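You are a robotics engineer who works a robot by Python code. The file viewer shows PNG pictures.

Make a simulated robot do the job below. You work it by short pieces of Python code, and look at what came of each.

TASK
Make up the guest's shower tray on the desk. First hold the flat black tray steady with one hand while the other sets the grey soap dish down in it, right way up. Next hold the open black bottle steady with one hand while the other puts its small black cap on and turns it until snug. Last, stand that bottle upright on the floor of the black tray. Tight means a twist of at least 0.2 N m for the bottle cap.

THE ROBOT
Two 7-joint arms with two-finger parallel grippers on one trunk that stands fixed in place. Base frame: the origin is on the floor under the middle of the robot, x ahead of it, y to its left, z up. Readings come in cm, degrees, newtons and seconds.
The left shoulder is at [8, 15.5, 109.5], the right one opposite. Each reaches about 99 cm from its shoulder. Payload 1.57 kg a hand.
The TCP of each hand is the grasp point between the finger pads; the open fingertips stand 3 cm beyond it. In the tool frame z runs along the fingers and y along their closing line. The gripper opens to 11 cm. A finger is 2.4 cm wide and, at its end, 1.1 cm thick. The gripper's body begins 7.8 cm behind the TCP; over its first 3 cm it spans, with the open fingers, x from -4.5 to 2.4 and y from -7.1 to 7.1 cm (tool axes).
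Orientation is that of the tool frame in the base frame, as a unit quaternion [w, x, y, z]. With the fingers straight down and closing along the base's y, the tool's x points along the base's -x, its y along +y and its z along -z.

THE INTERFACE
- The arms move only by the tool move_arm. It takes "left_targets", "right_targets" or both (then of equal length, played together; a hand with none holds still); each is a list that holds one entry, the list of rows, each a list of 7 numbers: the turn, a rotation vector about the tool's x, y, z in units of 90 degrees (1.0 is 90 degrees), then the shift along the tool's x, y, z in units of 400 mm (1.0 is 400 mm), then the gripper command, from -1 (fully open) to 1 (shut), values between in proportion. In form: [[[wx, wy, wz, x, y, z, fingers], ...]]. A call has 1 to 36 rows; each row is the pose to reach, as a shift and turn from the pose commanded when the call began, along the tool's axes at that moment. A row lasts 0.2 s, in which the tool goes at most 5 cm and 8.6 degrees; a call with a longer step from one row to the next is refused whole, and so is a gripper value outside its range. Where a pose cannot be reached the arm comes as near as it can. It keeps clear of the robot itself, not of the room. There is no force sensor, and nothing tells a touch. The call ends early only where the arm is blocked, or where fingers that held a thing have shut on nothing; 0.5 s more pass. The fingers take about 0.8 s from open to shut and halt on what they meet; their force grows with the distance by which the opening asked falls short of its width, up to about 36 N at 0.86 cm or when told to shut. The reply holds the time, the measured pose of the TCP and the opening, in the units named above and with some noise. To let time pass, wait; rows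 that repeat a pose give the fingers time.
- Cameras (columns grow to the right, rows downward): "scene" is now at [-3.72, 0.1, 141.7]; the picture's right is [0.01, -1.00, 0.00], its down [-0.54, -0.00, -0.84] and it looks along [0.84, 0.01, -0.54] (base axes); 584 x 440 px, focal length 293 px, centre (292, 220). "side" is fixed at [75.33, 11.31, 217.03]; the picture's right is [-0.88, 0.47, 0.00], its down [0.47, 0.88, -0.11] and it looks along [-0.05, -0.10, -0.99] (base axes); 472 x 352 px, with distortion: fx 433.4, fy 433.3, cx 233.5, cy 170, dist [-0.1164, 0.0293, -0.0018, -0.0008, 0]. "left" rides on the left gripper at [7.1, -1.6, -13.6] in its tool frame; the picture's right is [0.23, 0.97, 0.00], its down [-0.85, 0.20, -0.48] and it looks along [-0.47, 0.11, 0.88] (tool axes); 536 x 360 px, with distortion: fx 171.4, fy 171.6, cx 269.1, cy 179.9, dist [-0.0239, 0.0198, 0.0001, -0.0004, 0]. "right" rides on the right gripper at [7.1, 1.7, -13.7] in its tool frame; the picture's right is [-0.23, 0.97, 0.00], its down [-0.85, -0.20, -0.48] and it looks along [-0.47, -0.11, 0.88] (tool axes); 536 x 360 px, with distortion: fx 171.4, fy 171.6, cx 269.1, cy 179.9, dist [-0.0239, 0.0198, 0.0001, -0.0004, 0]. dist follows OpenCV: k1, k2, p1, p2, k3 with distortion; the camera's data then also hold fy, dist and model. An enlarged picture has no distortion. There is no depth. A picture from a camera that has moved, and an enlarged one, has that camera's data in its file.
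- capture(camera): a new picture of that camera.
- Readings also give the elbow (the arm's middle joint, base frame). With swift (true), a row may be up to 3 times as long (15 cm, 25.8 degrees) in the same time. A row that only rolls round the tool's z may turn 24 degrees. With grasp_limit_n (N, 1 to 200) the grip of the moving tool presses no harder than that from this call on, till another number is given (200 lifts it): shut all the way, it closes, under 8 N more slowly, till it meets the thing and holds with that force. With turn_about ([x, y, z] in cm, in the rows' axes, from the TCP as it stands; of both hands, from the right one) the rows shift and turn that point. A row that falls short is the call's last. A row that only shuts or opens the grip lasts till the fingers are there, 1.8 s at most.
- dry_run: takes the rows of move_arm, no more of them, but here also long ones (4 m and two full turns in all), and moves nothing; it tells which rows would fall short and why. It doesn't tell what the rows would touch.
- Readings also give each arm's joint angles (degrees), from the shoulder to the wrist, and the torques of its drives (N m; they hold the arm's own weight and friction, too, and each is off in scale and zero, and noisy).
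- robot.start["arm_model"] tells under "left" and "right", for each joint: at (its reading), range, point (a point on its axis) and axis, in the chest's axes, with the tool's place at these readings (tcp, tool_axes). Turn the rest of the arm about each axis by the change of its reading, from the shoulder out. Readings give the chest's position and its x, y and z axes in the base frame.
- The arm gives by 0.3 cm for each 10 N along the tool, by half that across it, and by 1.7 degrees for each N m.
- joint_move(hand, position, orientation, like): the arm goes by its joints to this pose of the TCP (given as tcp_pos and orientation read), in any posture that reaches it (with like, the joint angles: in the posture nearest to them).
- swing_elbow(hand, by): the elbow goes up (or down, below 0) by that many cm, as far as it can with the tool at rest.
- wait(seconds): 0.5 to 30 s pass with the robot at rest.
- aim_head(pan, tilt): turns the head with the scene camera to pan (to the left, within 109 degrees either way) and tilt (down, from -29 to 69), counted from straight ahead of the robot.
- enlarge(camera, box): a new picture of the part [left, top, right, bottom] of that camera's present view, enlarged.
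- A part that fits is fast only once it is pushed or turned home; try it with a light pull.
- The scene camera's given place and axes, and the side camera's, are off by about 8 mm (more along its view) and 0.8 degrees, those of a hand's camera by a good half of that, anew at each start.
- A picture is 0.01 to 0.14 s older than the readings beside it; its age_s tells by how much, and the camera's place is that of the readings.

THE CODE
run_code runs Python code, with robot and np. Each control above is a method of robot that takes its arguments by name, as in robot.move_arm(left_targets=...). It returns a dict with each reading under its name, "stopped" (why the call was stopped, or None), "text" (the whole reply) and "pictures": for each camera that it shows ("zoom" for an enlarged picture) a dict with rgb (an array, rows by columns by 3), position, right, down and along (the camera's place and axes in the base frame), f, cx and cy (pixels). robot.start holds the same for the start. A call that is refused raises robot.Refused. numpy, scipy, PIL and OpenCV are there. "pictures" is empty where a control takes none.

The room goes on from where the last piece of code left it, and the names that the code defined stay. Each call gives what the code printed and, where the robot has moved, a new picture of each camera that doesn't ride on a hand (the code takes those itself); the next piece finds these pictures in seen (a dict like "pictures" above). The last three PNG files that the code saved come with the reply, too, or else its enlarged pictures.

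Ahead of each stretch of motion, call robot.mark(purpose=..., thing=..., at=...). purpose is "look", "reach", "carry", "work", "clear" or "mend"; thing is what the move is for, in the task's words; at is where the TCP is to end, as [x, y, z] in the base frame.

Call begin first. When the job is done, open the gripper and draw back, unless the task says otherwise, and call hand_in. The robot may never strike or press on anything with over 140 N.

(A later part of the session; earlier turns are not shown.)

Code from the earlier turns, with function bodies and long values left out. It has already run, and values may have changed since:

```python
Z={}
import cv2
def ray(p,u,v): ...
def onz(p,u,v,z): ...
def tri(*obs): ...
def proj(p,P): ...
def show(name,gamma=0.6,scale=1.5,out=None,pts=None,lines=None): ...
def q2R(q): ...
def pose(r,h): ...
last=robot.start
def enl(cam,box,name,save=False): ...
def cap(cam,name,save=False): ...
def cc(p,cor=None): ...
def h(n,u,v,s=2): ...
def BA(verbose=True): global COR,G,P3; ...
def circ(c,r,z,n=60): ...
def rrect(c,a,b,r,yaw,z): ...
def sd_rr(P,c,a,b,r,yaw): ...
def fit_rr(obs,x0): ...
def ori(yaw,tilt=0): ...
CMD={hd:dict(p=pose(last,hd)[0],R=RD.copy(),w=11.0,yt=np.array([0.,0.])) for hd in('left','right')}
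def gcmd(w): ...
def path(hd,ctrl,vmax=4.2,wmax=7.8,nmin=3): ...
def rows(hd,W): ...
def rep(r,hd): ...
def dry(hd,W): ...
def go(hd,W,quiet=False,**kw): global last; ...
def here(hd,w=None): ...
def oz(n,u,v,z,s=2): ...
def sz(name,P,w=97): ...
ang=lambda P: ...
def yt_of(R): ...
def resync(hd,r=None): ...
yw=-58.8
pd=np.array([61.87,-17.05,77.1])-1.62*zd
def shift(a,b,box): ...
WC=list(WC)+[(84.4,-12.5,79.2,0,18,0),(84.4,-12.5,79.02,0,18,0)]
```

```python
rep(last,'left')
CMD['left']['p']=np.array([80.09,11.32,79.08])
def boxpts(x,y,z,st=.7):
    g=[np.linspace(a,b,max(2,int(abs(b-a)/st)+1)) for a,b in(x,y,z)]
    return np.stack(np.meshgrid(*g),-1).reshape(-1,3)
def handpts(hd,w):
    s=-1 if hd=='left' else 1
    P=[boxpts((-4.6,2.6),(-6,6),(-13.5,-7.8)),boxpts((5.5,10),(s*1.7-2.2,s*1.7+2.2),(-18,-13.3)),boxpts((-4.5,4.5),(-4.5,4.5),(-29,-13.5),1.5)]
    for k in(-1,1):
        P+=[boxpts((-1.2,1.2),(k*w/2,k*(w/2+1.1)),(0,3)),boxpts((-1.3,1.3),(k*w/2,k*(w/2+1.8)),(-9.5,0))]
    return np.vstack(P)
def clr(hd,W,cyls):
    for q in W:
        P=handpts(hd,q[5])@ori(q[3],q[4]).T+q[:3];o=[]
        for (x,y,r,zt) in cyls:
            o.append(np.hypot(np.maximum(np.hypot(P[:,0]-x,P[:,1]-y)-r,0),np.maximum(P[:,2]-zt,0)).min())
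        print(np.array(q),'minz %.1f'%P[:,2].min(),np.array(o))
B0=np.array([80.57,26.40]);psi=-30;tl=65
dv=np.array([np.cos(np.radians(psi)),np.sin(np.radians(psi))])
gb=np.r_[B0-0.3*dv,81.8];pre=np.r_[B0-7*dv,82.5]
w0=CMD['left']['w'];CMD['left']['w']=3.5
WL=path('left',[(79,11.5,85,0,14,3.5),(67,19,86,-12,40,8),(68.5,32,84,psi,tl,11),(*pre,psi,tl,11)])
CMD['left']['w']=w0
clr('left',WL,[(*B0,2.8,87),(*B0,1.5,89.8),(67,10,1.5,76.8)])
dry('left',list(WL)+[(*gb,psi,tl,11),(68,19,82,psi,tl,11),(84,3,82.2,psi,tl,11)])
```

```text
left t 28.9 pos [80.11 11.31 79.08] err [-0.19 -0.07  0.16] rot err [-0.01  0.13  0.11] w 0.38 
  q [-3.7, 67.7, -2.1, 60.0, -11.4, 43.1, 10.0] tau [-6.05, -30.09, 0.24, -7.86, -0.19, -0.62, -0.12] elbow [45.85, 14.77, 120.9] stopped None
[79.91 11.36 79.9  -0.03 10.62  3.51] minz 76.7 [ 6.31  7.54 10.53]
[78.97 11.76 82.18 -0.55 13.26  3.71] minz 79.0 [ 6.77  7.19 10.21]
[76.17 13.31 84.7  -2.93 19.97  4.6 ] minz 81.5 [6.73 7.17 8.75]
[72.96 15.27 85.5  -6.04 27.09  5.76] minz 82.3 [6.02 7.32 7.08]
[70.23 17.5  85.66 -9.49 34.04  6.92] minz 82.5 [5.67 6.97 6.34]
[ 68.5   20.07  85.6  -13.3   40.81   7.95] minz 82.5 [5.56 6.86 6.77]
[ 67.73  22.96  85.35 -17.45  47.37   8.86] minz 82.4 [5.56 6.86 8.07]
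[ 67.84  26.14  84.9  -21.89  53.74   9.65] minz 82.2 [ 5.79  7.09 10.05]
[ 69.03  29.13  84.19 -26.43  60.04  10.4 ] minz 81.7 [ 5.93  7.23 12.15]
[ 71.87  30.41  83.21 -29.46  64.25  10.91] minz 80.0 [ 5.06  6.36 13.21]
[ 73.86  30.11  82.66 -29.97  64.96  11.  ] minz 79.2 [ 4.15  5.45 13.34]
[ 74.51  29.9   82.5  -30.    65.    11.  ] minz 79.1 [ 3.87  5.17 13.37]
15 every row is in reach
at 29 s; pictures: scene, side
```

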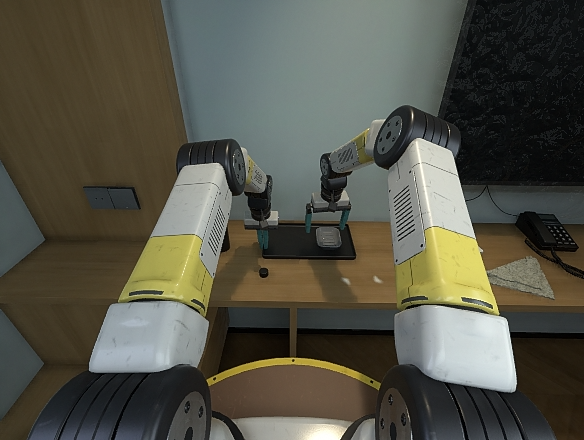

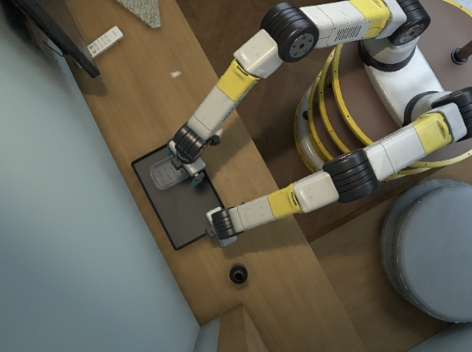

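```python
robot.mark(purpose='clear',thing='flat black tray',at=[80.1,11.3,79.1])
go('left',[here('left',3.5)],grasp_limit_n=200)
assert last['left_gripper_width']>2.5
robot.mark(purpose='reach',thing='open black bottle',at=[float(x) for x in gb])
go('left',WL)
b=np.r_[B0,89.75];ZD=75.05
def botlines(b): return [circ(b,1.18,b[2]),circ(b,2.8,b[2]-14.55),circ(b,2.8,b[2]-4.3),circ(b,1.45,b[2]-1.95)]
enl('left',[150,80,390,240],'l12');show('l12',scale=2,lines=[proj(cc('l12'),x) for x in botlines(b)])
sz('s12',b-[0,0,6]);show('s12',scale=2,lines=[proj(cc('s12'),x) for x in botlines(b)])
enl('side',[205,240,305,315],'d12');show('d12',scale=2,lines=[proj(cc('d12'),x) for x in botlines(b)])
```

```text
left t 29.7 pos [80.03 11.3  79.09] err [-0.06 -0.02  0.01] rot err [-0.01  0.13  0.11] w 3.46 
  q [-3.7, 67.6, -2.1, 60.2, -11.4, 43.0, 10.1] tau [-5.71, -29.3, 0.39, -8.39, -0.15, -0.49, -0.21] elbow [45.75, 14.82, 121.07] stopped None
left t 33.1 pos [74.71 29.76 82.31] err [ 0.2  -0.14 -0.19] rot err [ 0.31 -0.16  0.14] w 10.91 
  q [39.9, 59.9, 13.4, 94.5, -78.5, -40.3, 16.6] tau [-4.56, -26.15, 3.74, -5.0, 0.18, -1.49, -0.2] elbow [36.44, 39.93, 122.19] stopped None
at 33 s; pictures: scene, side, l12.png, s12.png, d12.png
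```

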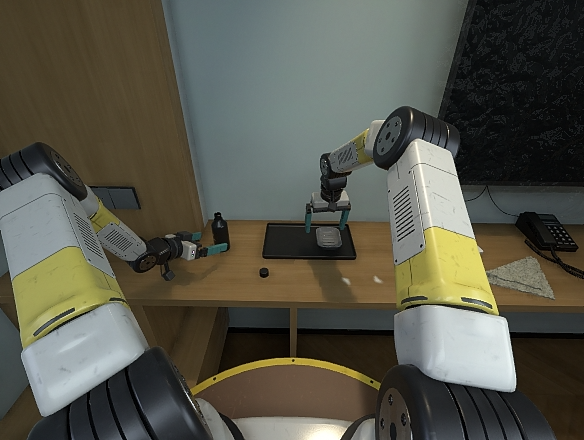

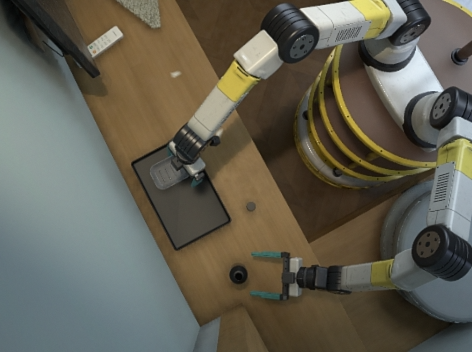

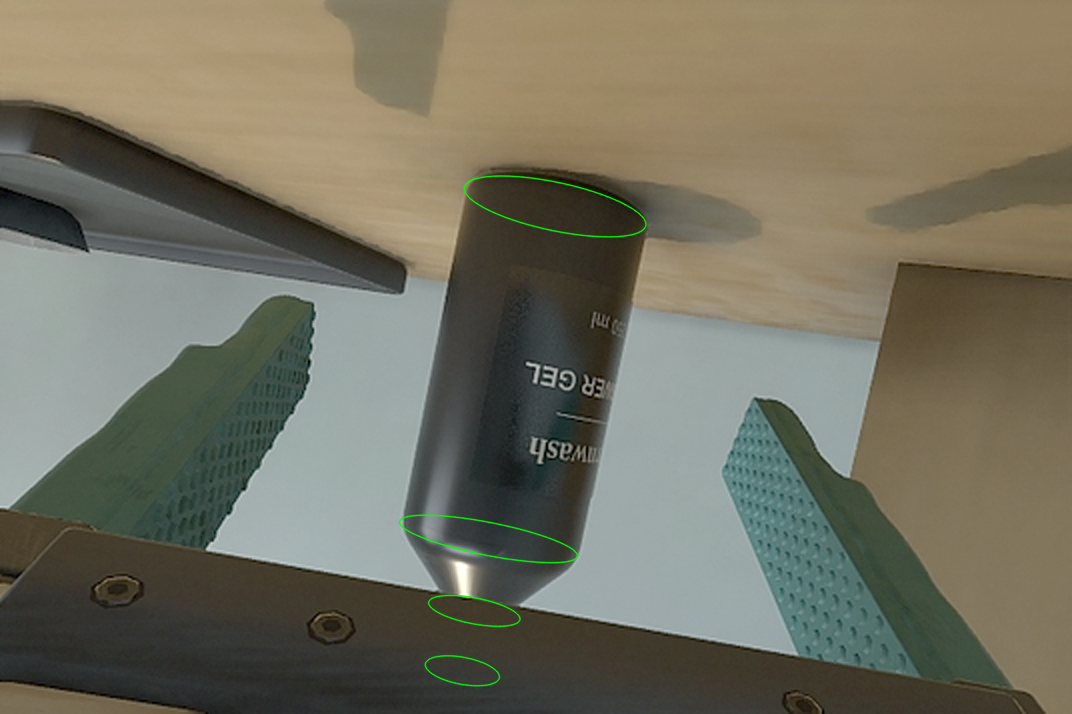

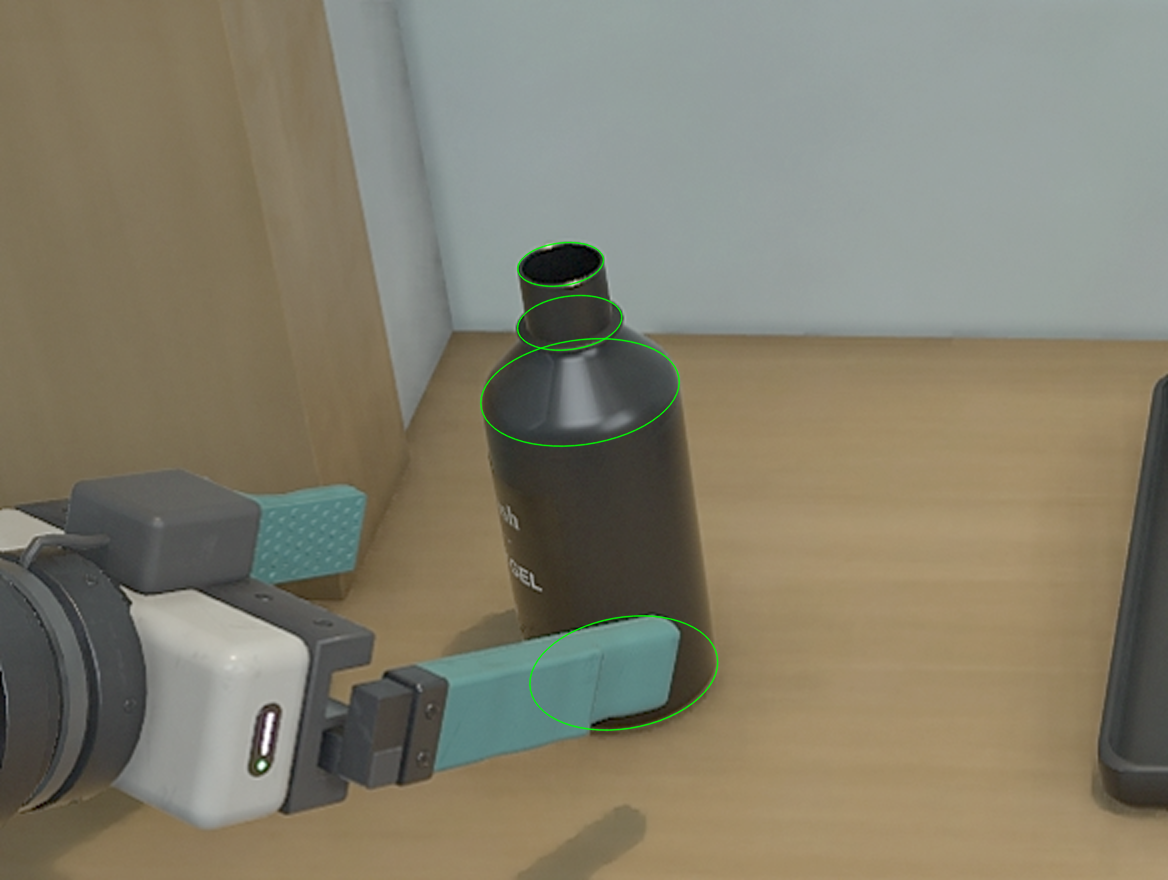

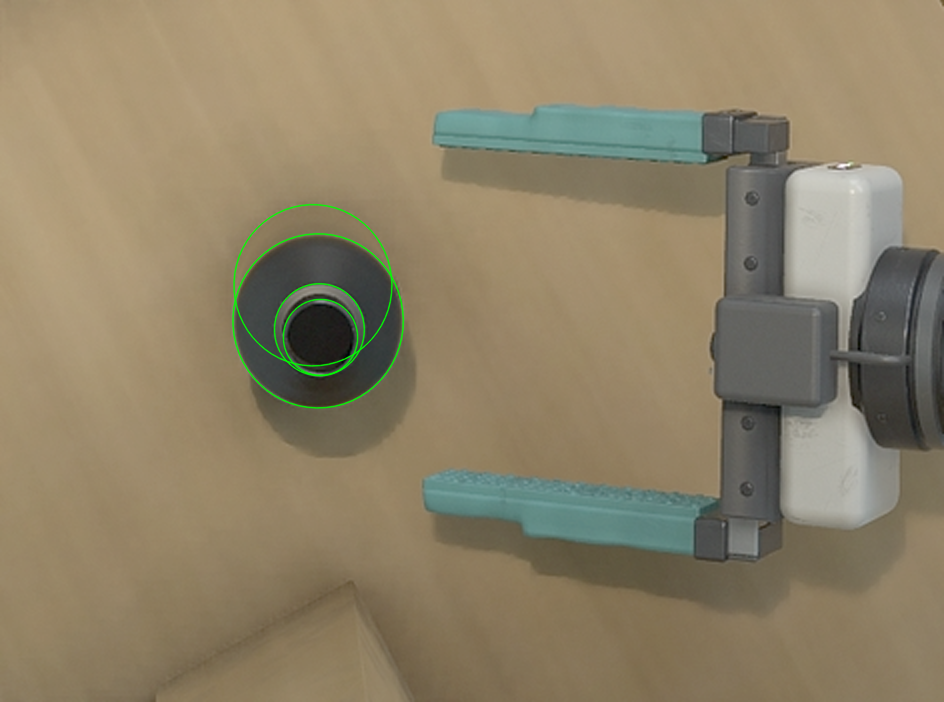

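```python
CMD['left']['p']=CMD['left']['p']+np.array([.15,-.1,-.15])
B0=np.array([80.60,26.45])
gb=np.r_[B0-0.3*dv,81.8]
W=path('left',[(*gb,psi,tl,9)],vmax=3)
W=list(W)+[list(W[-1][:5])+[0]]
robot.mark(purpose='reach',thing='open black bottle',at=[float(x) for x in gb])
go('left',W)
rgrip=last
b=np.r_[B0,89.75]
enl('left',[150,60,390,220],'l13');show('l13',scale=2,lines=[proj(cc('l13'),x) for x in botlines(b)])
sz('s13',b-[0,0,6]);show('s13',scale=2,lines=[proj(cc('s13'),x) for x in botlines(b)])
enl('side',[205,240,305,315],'d13');show('d13',scale=2,lines=[proj(cc('d13'),x) for x in botlines(b)])
```

```text
left t 35.8 pos [80.25 26.77 81.89] err [-0.09  0.17  0.09] rot err [0.16 0.14 0.26] w 5.41 
  q [34.2, 64.0, 14.3, 85.5, -78.5, -35.8, 21.7] tau [-4.65, -26.69, 4.02, -5.84, 0.0, -1.49, -0.16] elbow [39.27, 37.43, 120.33] stopped None
at 36 s; pictures: scene, side, l13.png, s13.png, d13.png
```

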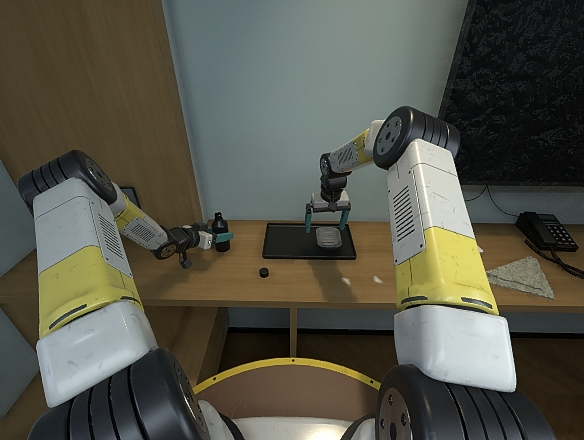

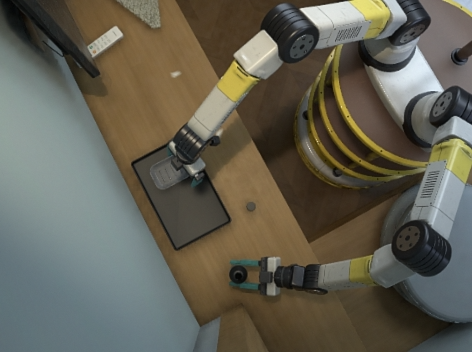

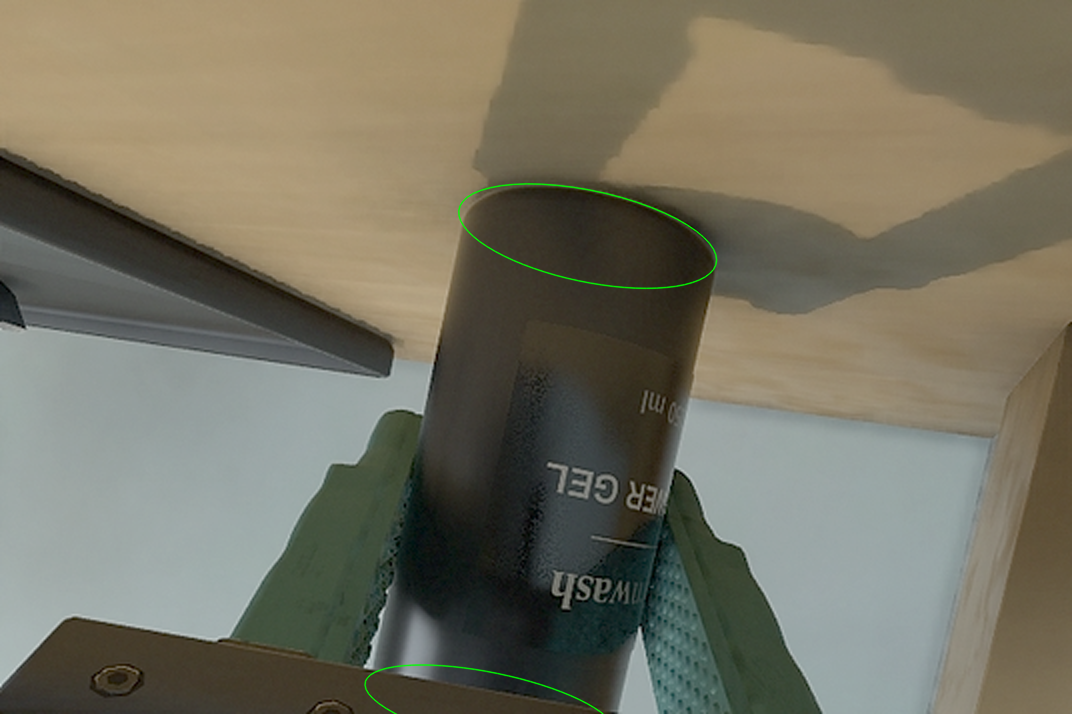

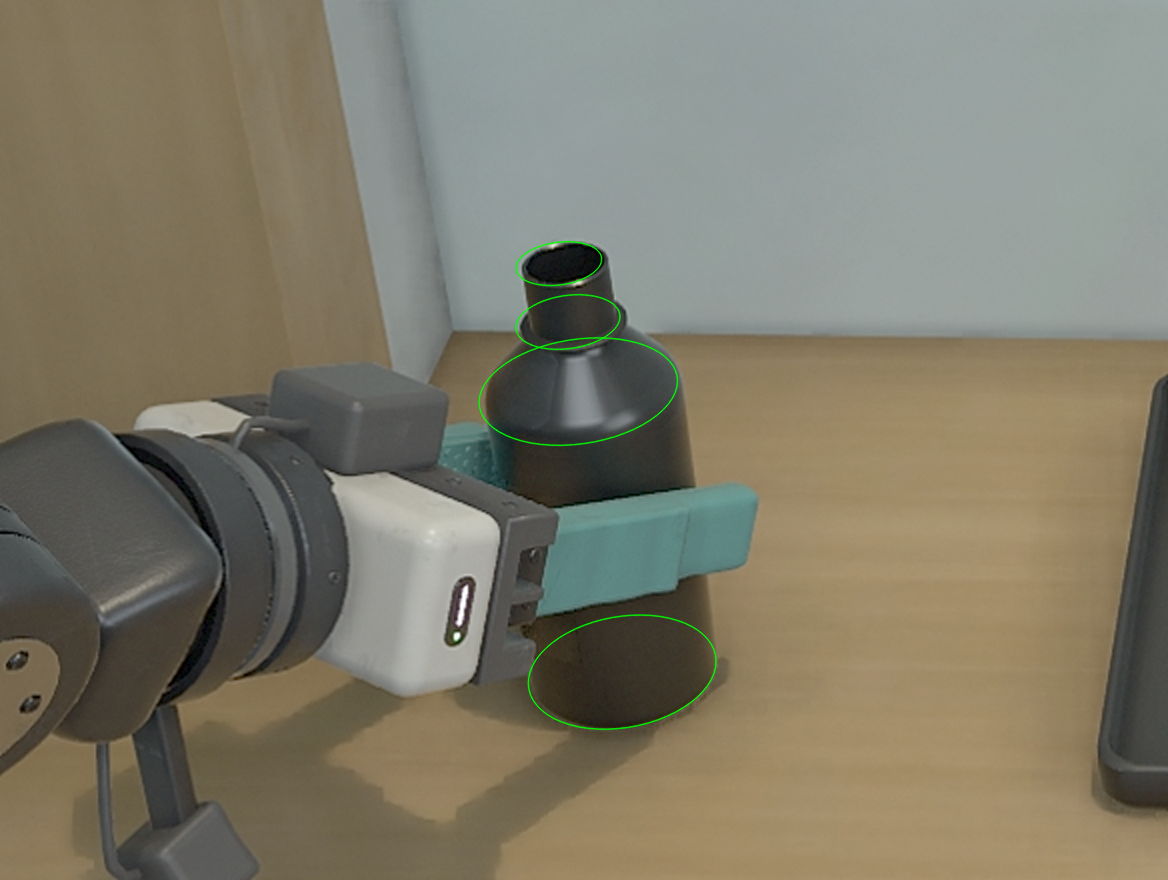

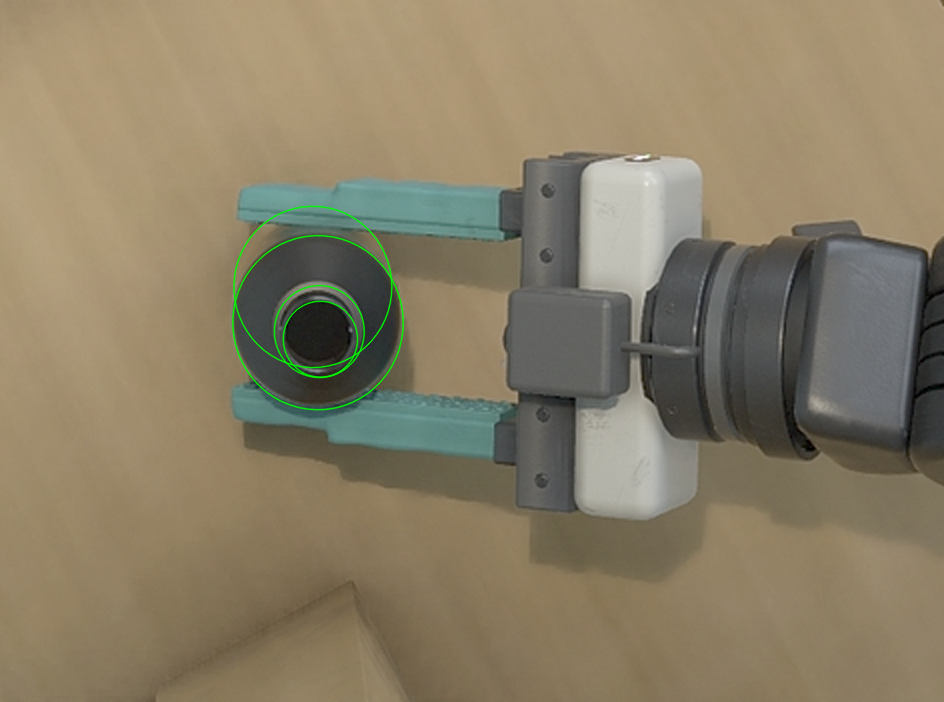

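```python
rep(last,'right')
CMD['right']['p']=CMD['right']['p']+np.array([-.07,.12,.03])
c=np.array([66.97,9.95,76.75])
W=path('right',[(70,5,86.5,130,2,6),(c[0],c[1],85,172,0,5.5),(c[0],c[1],81,180,0,5.5)],wmax=8.3)
r=dry('right',W)
if 'every row' in r['text']:
    robot.mark(purpose='reach',thing='small black cap',at=[66.97,9.95,78.4])
    r=go('right',W);print([l for l in r['text'].split('\n') if 'allow' in l])
    def caplines(c): return [circ(c,1.5,c[2]),circ(c,1.5,c[2]-1.72)]
    enl('right',[215,100,325,200],'r14');show('r14',scale=2,lines=[proj(cc('r14'),x) for x in caplines(c)])
    sz('s14',c+[0,0,5]);show('s14',scale=2,lines=[proj(cc('s14'),x) for x in caplines(c)])
```

```text
right t 35.8 pos [ 79.92 -10.25  87.13] err [-0.08  0.25  0.13] rot err [-0.05 -0.18 -0.07] w 11.01 
  q [3.4, 58.3, 13.7, 67.9, -27.8, 43.6, 9.9] tau [-5.28, -24.82, 3.68, -8.42, -0.17, -0.38, 0.04] elbow [43.43, -19.56, 126.35] stopped None
24 every row is in reach
right t 41.6 pos [66.98  9.92 80.94] err [ 0.01 -0.03 -0.06] rot err [-0.23  0.11  0.  ] w 5.37 
  q [0.5, 71.3, 43.5, 73.7, -59.0, 62.9, -123.6] tau [-4.64, -23.7, 7.86, -5.0, -0.24, -0.08, -0.05] elbow [46.1, -15.09, 119.81] stopped None
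["right joints allow a turn about the tool's z of: [360.0, -50.0]"]
at 42 s; pictures: scene, side, r14.png, s14.png
```

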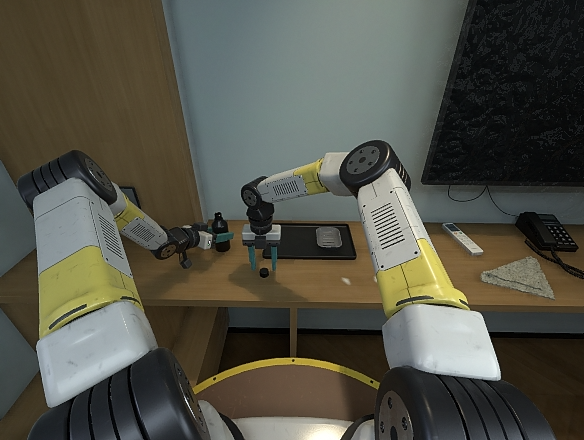

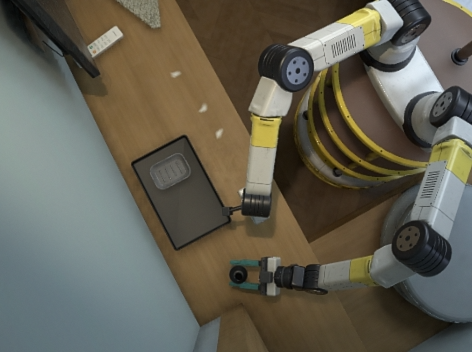

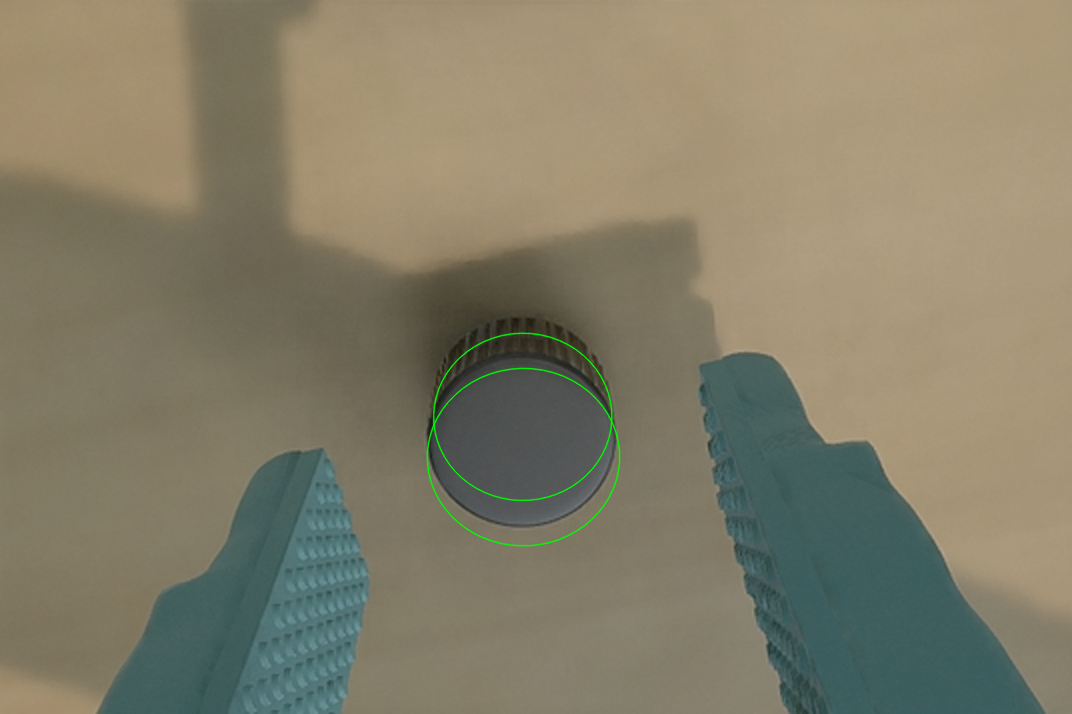

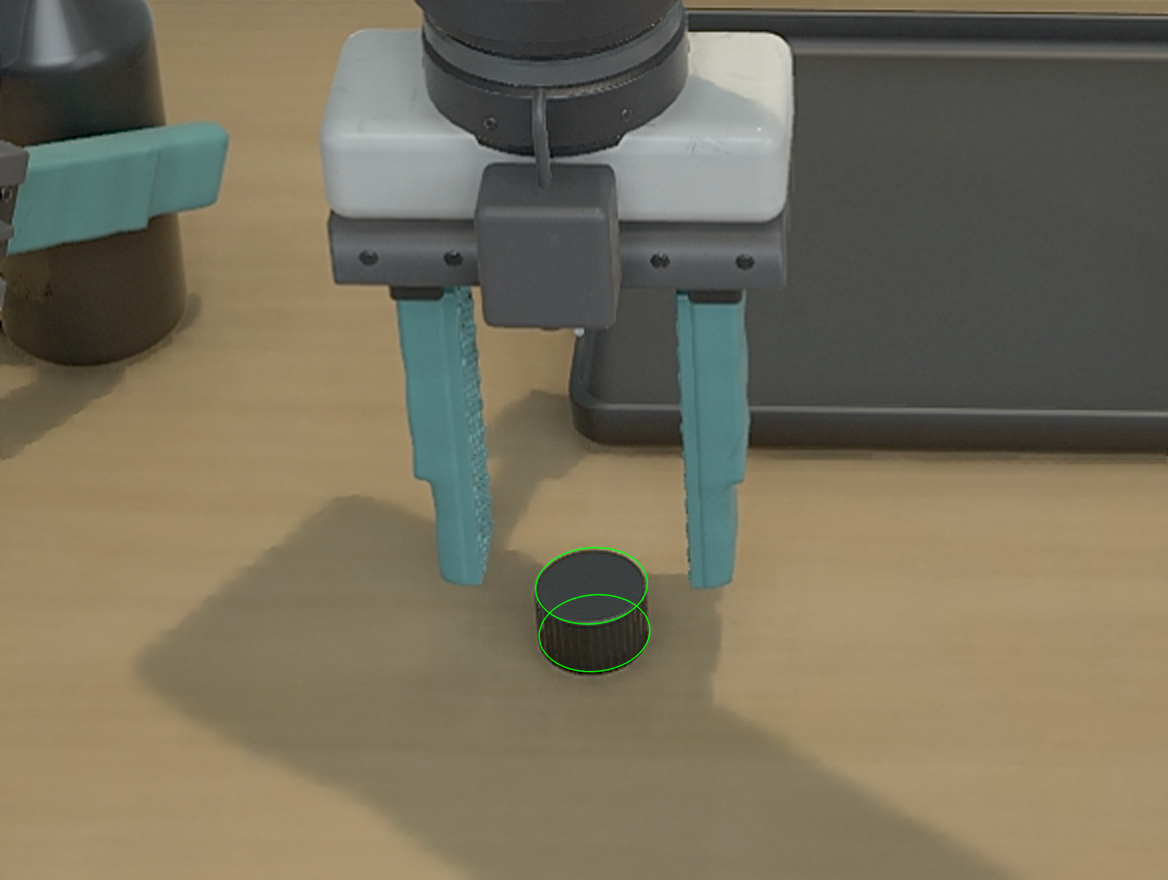

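```python
def intool(name,hd):
    p=cc(name);t,R=pose(Z[name]['rd'],hd);q=dict(p)
    q['position']=R.T@(p['position']-t)
    for k in('right','down','along'): q[k]=R.T@p[k]
    return q
for n in ['r_g','r3z','r4z','r7z','r8z','r10z','r14']:
    q=intool(n,'right');print(n,q['position'],q['along']*100)
def anchored(name,hd,anch):
    q=intool(name,hd);e=np.array([np.array(h(name,*uv)[1:])-proj(q,P)[0] for P,uv in anch]);print(name,'anchor resid',e.tolist() if False else e.round(1).tolist())
    q['cx']+=e[:,0].mean();q['cy']+=e[:,1].mean();return q
hw=last['right_gripper_width']/2+.06
qa=anchored('r14','right',[((1.13,-hw,3),(324,449)),((1.13,hw,3),(700,364)),((-1.13,-hw,3),(368,577))])
qb=anchored('s14','right',[((-1.13,-hw,3),(481,585)),((-1.13,hw,3),(690,587))])
P,e=tri((qa,*h('r14',522,441)[1:]),(qb,*h('s14',592,586.5)[1:]));print(P,e)
t,R=pose(last,'right');print(t+R@P)
```

```text
r_g [  7.26   1.65 -13.35] [-47.04 -10.29  87.64]
r3z [  7.48   1.7  -13.27] [-46.69 -10.23  87.84]
r4z [  7.35   1.78 -13.27] [-46.7  -10.4   87.82]
r7z [  7.48   1.64 -13.34] [-46.89 -10.24  87.72]
r8z [  7.39   1.65 -13.46] [-46.71 -10.25  87.82]
r10z [  7.2    1.55 -13.48] [-46.84 -10.52  87.73]
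r14 [  7.38   1.64 -13.37] [-46.72 -10.17  87.83]
r14 anchor resid [[-0.4, -6.5], [1.0, -7.7], [-0.8, -8.3]]
s14 anchor resid [[-1.0, 2.8], [-0.2, 2.8]]
[ 0.1  -0.02  4.13] [0.02, 0.02]
[67.07  9.92 76.81]
at 42 s; pictures: none, as the robot has not moved
```

```python
p=CMD['right']['p']+np.array([.1,0,-2.5])
W=path('right',[(*p,180,0,5.0)],vmax=2)
W=list(W)+[list(W[-1][:5])+[0]]
go('right',W)
enl('right',[215,100,325,200],'r15');show('r15',scale=2)
sz('s15',c+[0,0,5]);show('s15',scale=2)
enl('left',[0,0,200,200],'l15');show('l15',scale=2)
```

```text
right t 43.4 pos [67.    9.93 78.39] err [-0.07 -0.02 -0.11] rot err [-0.46 -0.23  0.  ] w 2.87 
  q [0.0, 73.4, 42.1, 73.1, -60.1, 60.9, -123.2] tau [-4.4, -24.49, 7.74, -5.32, -0.28, -0.12, -0.08] elbow [46.39, -14.06, 118.23] stopped None
at 43 s; pictures: scene, side, r15.png, s15.png, l15.png
```

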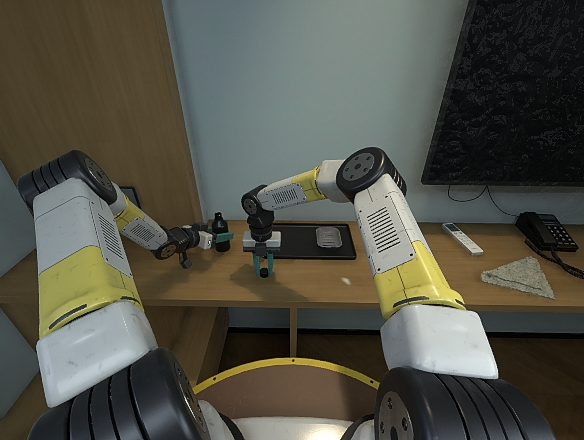

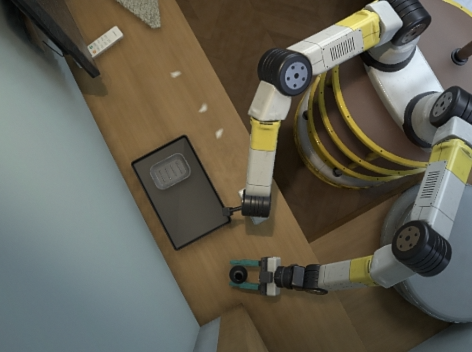

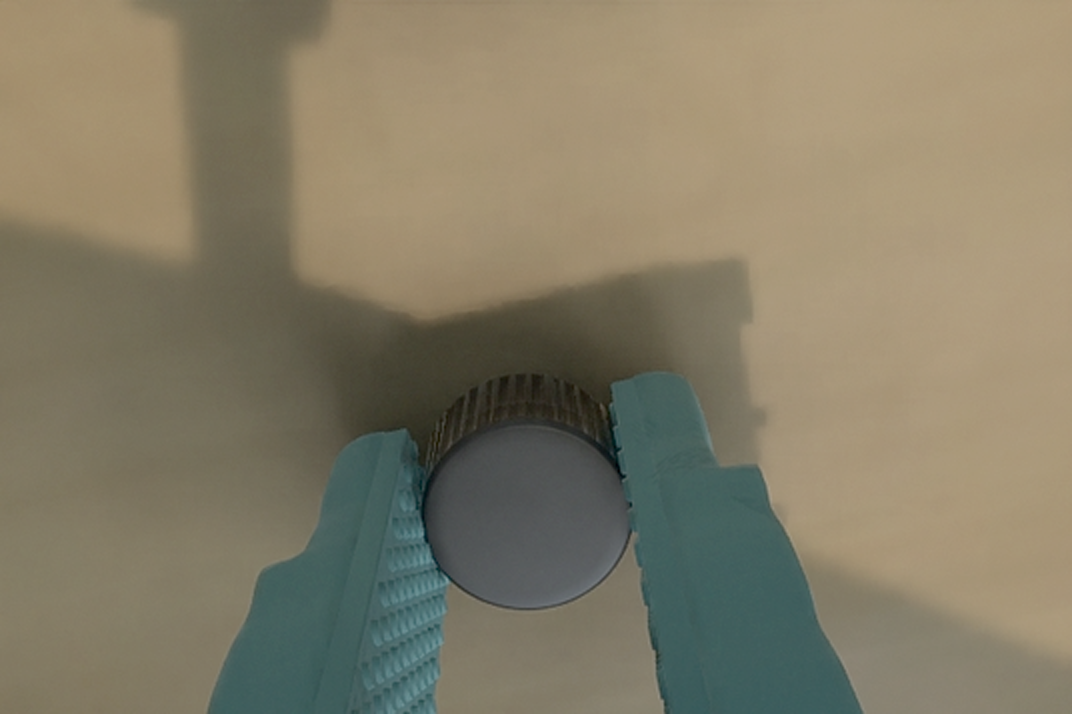

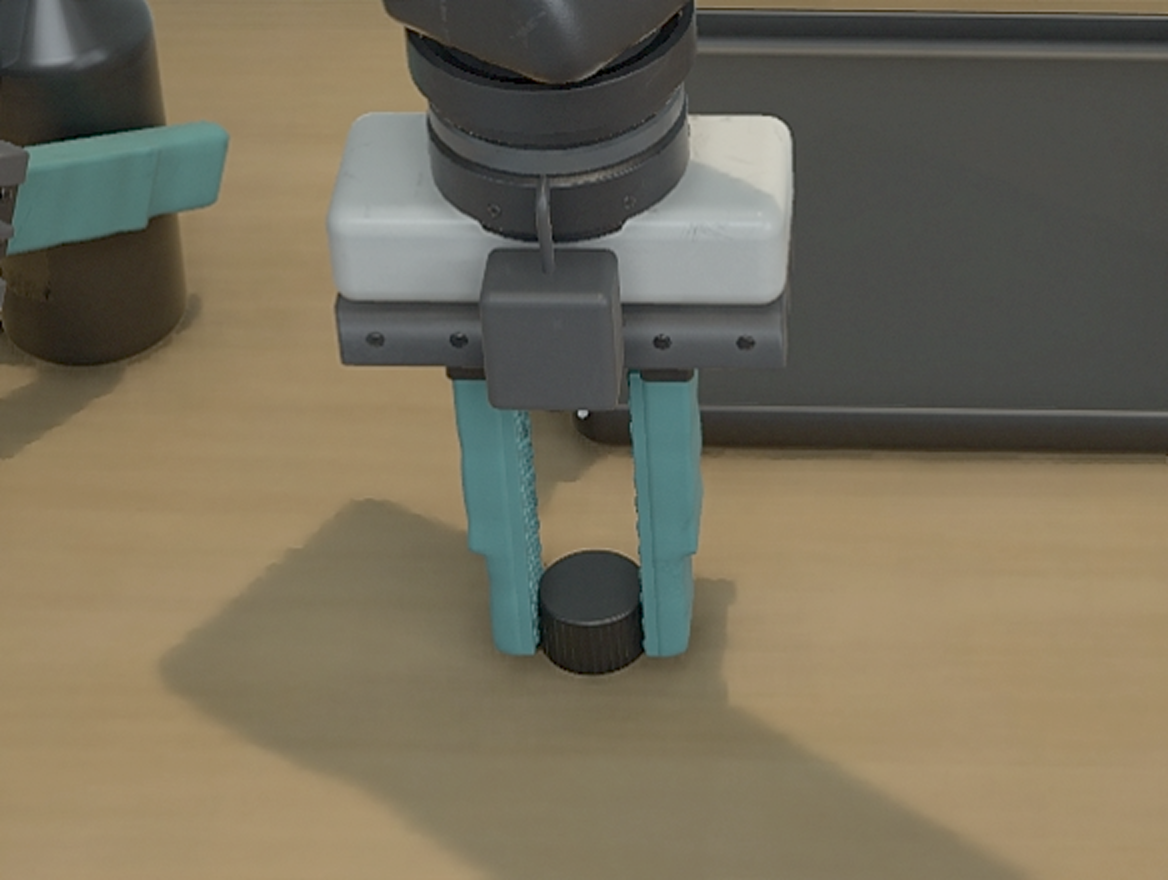

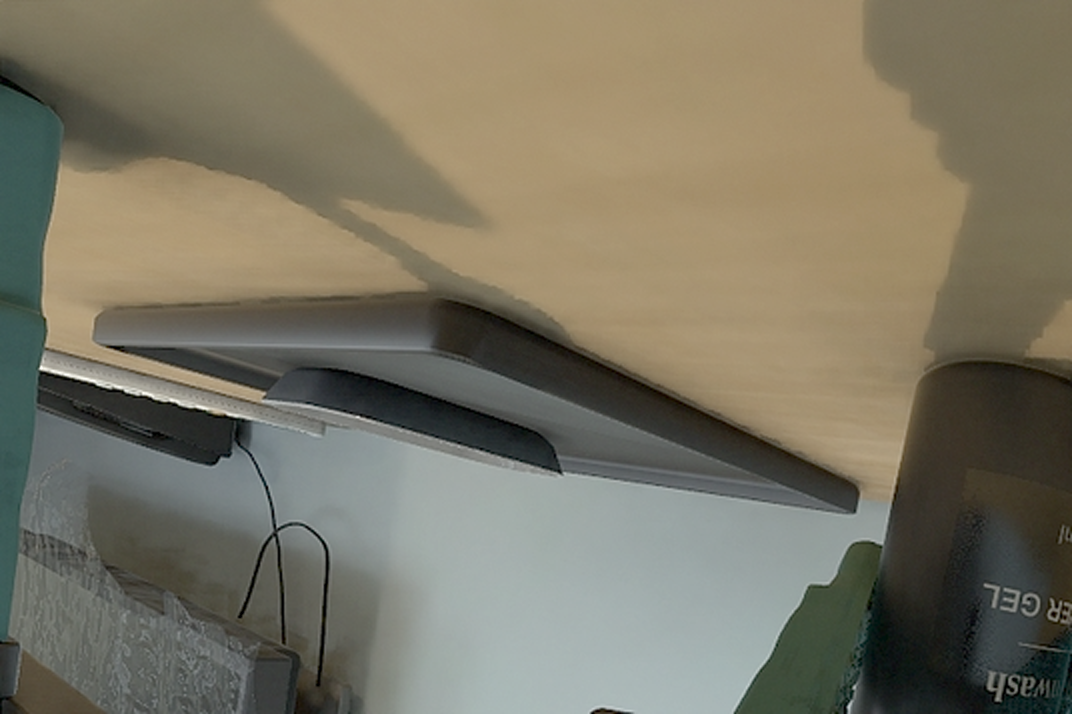

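```python
hw=last['right_gripper_width']/2+.06
ANCH=[((1.13,-hw,3),(406,429)),((1.13,hw,3),(611,383))]
qa=anchored('r15','right',ANCH)
qb=anchored('s15','right',[((-1.13,-hw,3),(534,654)),((-1.13,hw,3),(645,656))])
CAPT,e=tri((qa,*h('r15',528,513.5)[1:]),(qb,*h('s15',592,587)[1:]));print('cap top in tool',CAPT,e)
p=CMD['right']['p']
W=path('right',[(p[0],p[1],84,186,0,0),(67.2,10.5,95.5,215,0,0)])
r=dry('right',W)
assert 'every row' in r['text']
robot.mark(purpose='carry',thing='small black cap',at=[67.2,10.5,95.5])
r=go('right',W);print([l for l in r['text'].split('\n') if 'allow' in l])
B1=np.array([68.2,16.5]);g1=np.r_[B1-0.3*dv,81.8]
WB=path('left',[(gb[0],gb[1],84,psi,tl,0),(g1[0],g1[1],84.2,psi,tl,0),(*g1,psi,tl,0)],vmax=2.5)
clr('left',WB,[(74.5,11.5,0,76.8)])
dry('left',WB)
enl('right',[215,100,325,200],'r16');show('r16',scale=2)
```

```text
r15 anchor resid [[0.3, -5.6], [1.6, -6.3]]
s15 anchor resid [[-0.7, 1.7], [-0.8, 2.4]]
cap top in tool [0.05 0.04 1.64] [0.01, 0.01]
8 every row is in reach
right t 45.3 pos [67.   10.55 95.47] err [-0.2   0.05 -0.03] rot err [-0.22 -0.07 -0.09] w 2.87 
  q [1.4, 63.1, 54.3, 70.4, -56.2, 77.5, -160.2] tau [-4.4, -23.57, 8.33, -5.72, -0.1, -0.04, 0.01] elbow [43.99, -15.89, 125.36] stopped None
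["right joints allow a turn about the tool's z of: [360.0, -10.0]"]
[ 80.26  26.54  82.27 -30.    65.     0.  ] minz 78.8 [15.06]
[ 79.41  25.86  83.19 -30.    65.     0.  ] minz 79.7 [14.39]
[ 77.59  24.4   83.8  -30.    65.     0.  ] minz 80.4 [12.6]
[ 75.72  22.89  84.03 -30.    65.     0.  ] minz 80.6 [10.84]
[ 73.83  21.37  84.1  -30.    65.     0.  ] minz 80.7 [9.28]
[ 71.94  19.86  84.04 -30.    65.     0.  ] minz 80.6 [8.06]
[ 70.07  18.36  83.75 -30.    65.     0.  ] minz 80.3 [7.32]
[ 68.59  17.17  83.09 -30.    65.     0.  ] minz 79.7 [7.01]
[ 67.99  16.69  82.2  -30.    65.     0.  ] minz 78.8 [6.75]
[ 67.94  16.65  81.8  -30.    65.     0.  ] minz 78.4 [6.6]
10 every row is in reach
at 45 s; pictures: scene, side, r16.png
```

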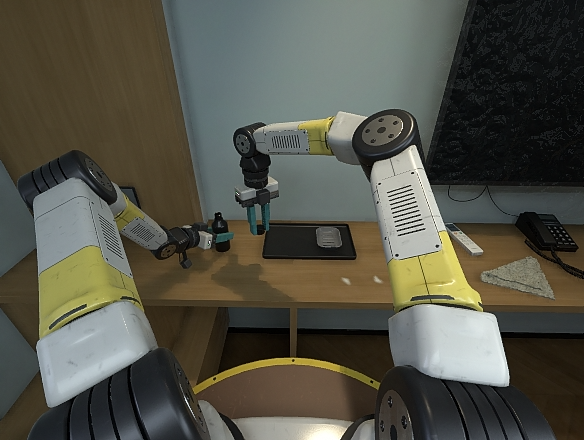

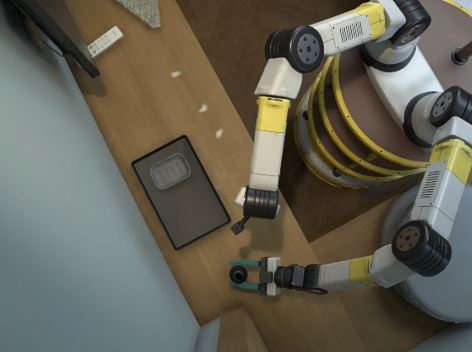

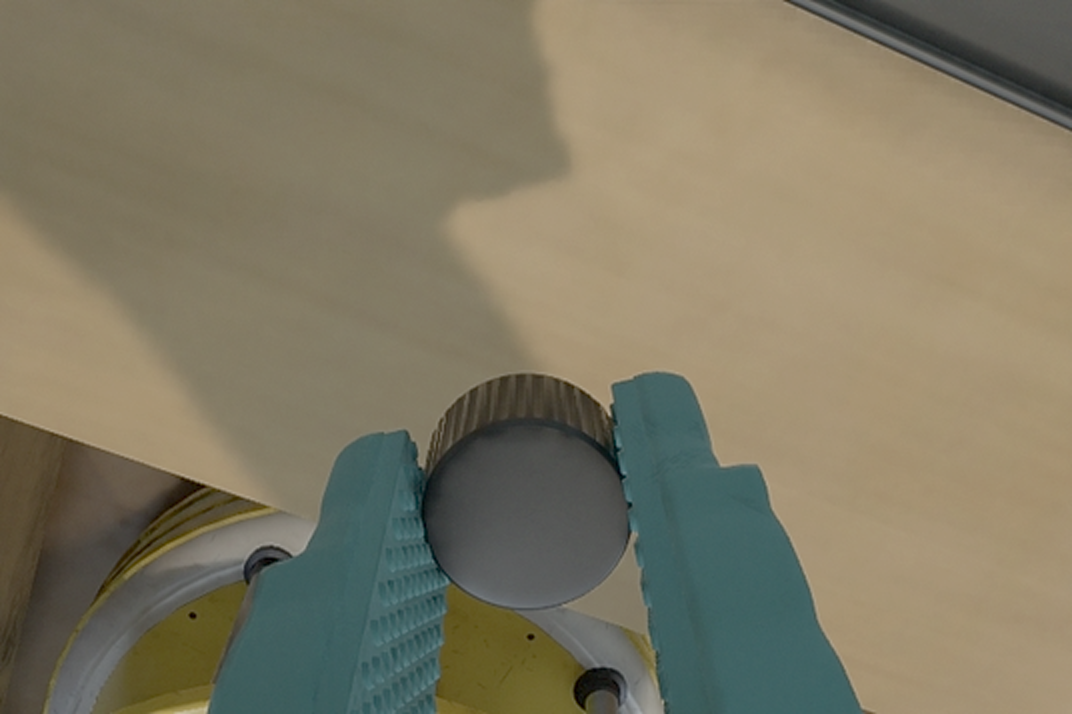

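```python
WB=path('left',[(gb[0],gb[1],83.3,psi,tl,0),(g1[0],g1[1],83.5,psi,tl,0),(*g1,psi,tl,0)],vmax=2.2)
robot.mark(purpose='carry',thing='open black bottle',at=[float(x) for x in g1])
go('left',WB);rep(last,'right')
b=np.r_[B1,89.75]
enl('left',[150,60,390,220],'l17');print(shift('l13','l17',[268,225,330,305]))
u=proj(cc(cap('right','tmp')),b)[0];print(u)
enl('right',[185,85,325,200],'r17');show('r17',scale=2,lines=[proj(cc('r17'),x) for x in botlines(b)])
sz('s17',b+[0,-2,-3]);show('s17',scale=2,lines=[proj(cc('s17'),x) for x in botlines(b)])
u=proj(cc('d13'),b)[0]
enl('side',[u[0]-40,u[1]-30,u[0]+40,u[1]+30],'d17');show('d17',scale=2,lines=[proj(cc('d17'),x) for x in botlines(b)])
```

```text
left t 47.8 pos [67.84 16.62 81.95] err [-0.1  -0.03  0.15] rot err [0.22 0.13 0.17] w 5.41 
  q [31.0, 56.6, 13.2, 116.9, -48.6, -47.6, -11.6] tau [-4.45, -23.87, 3.79, -2.47, -0.41, -1.72, -0.22] elbow [38.22, 35.6, 124.77] stopped None
right t 47.8 pos [66.98 10.52 95.45] err [-0.22  0.02 -0.05] rot err [-0.22 -0.07 -0.2 ] w 2.87 
  q [1.4, 63.1, 54.2, 70.5, -56.2, 77.4, -160.1] tau [-4.69, -23.21, 8.31, -5.32, -0.21, -0.04, 0.02] elbow [43.99, -15.89, 125.36] stopped None
(0, 0, 0.98)
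[220.47 132.07]
Traceback (most recent call last):
  File "code33", line 11, in <module>
    enl('side',[u[0]-40,u[1]-30,u[0]+40,u[1]+30],'d17');show('d17',scale=2,lines=[proj(cc('d17'),x) for x in botlines(b)])
    ~~~^^^^^^^^^^^^^^^^^^^^^^^^^^^^^^^^^^^^^^^^^^^^^^^^
  File "code8", line 9, in enl
    p=_enl(cam,box,name,save);p['rd']=last;return p
  File "code5", line 3, in enl
    r=robot.enlarge(camera=cam,box=[int(round(b)) for b in box])
Refused: -93 is not a number from 0 to 352
at 48 s; pictures: scene, side, r17.png, s17.png
```

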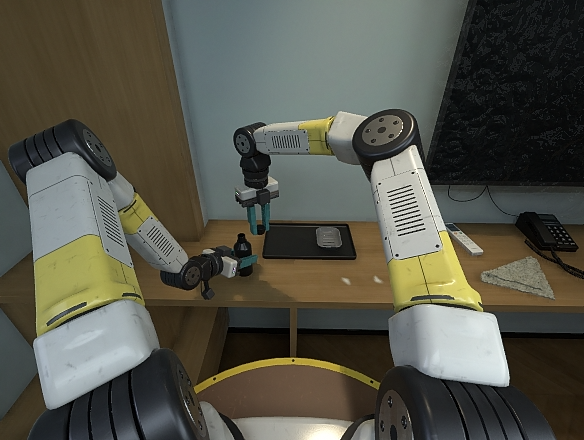

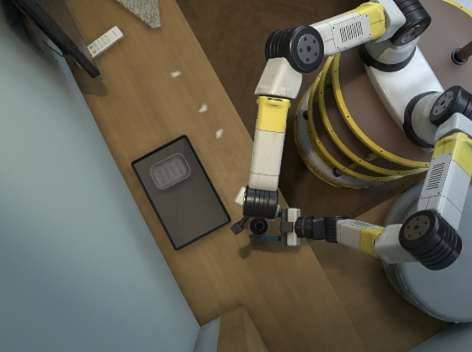

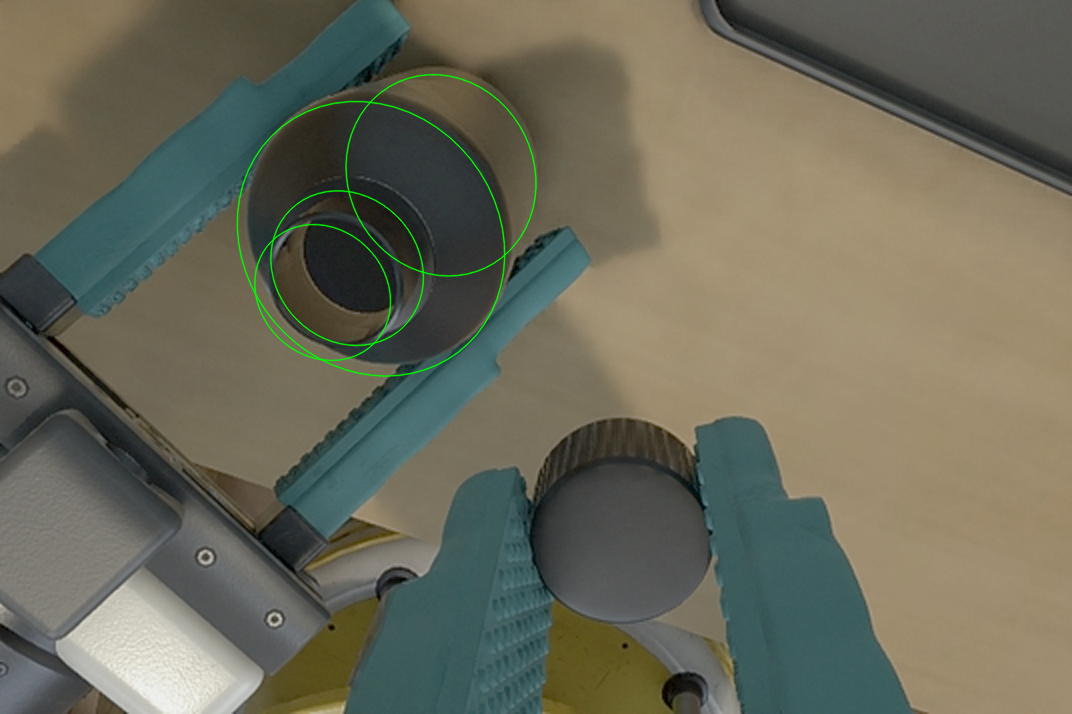

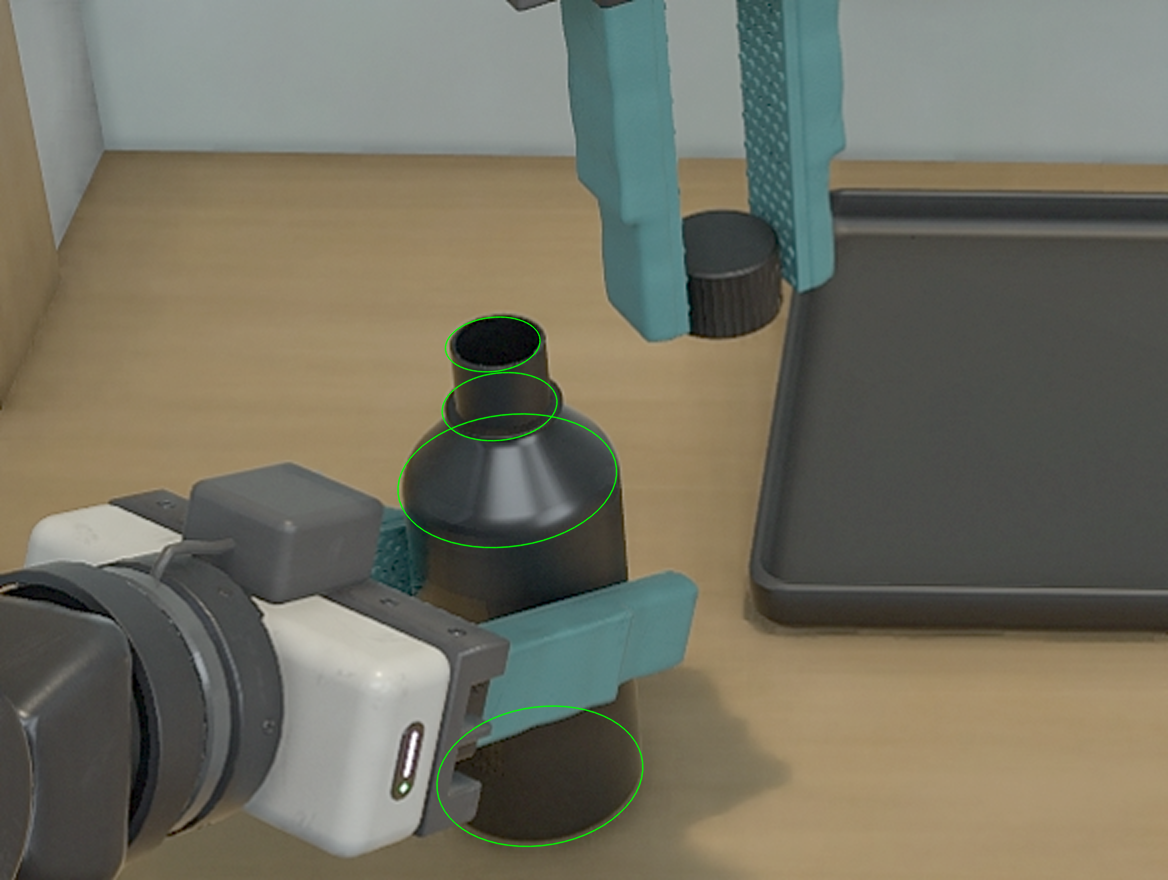

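```python
qa=anchored('r17','right',[((1.13,-hw,3),(516,467)),((1.13,hw,3),(695,426))])
qb=anchored('s17','right',[(CAPT,(722,243))])
print(proj(qb,[(-1.13,-hw,3),(-1.13,hw,3)])*2)
M,e=tri((qa,*h('r17',334,278.5)[1:]),(qb,*h('s17',497,342)[1:]));print('mouth in tool',M,e)
t,R=pose(last,'right');print(t+R@M)
enl('side',[220,195,300,255],'d17');show('d17',scale=2,lines=[proj(cc('d17'),x) for x in botlines(t+R@M)[:1]])
LL=[circ(M,1.18,M[2]),circ(M,1.45,M[2]+1.95),circ(M,2.72,M[2]+14.5),circ(CAPT,1.45,CAPT[2]),circ(CAPT,1.47,CAPT[2]+1.72)]
show('r17',scale=2,lines=[proj(qa,x) for x in LL]);show('s17',scale=2,lines=[proj(qb,x) for x in LL])
```

```text
r17 anchor resid [[2.7, -11.4], [3.6, -12.6]]
s17 anchor resid [[3.2, 2.1]]
[[692.49 331.74]
 [800.47 291.97]]
mouth in tool [ 4.34 -4.21  5.47] [0.09, 0.09]
[68.15 16.43 89.96]
at 48 s; pictures: d17.png, r17.png, s17.png
```

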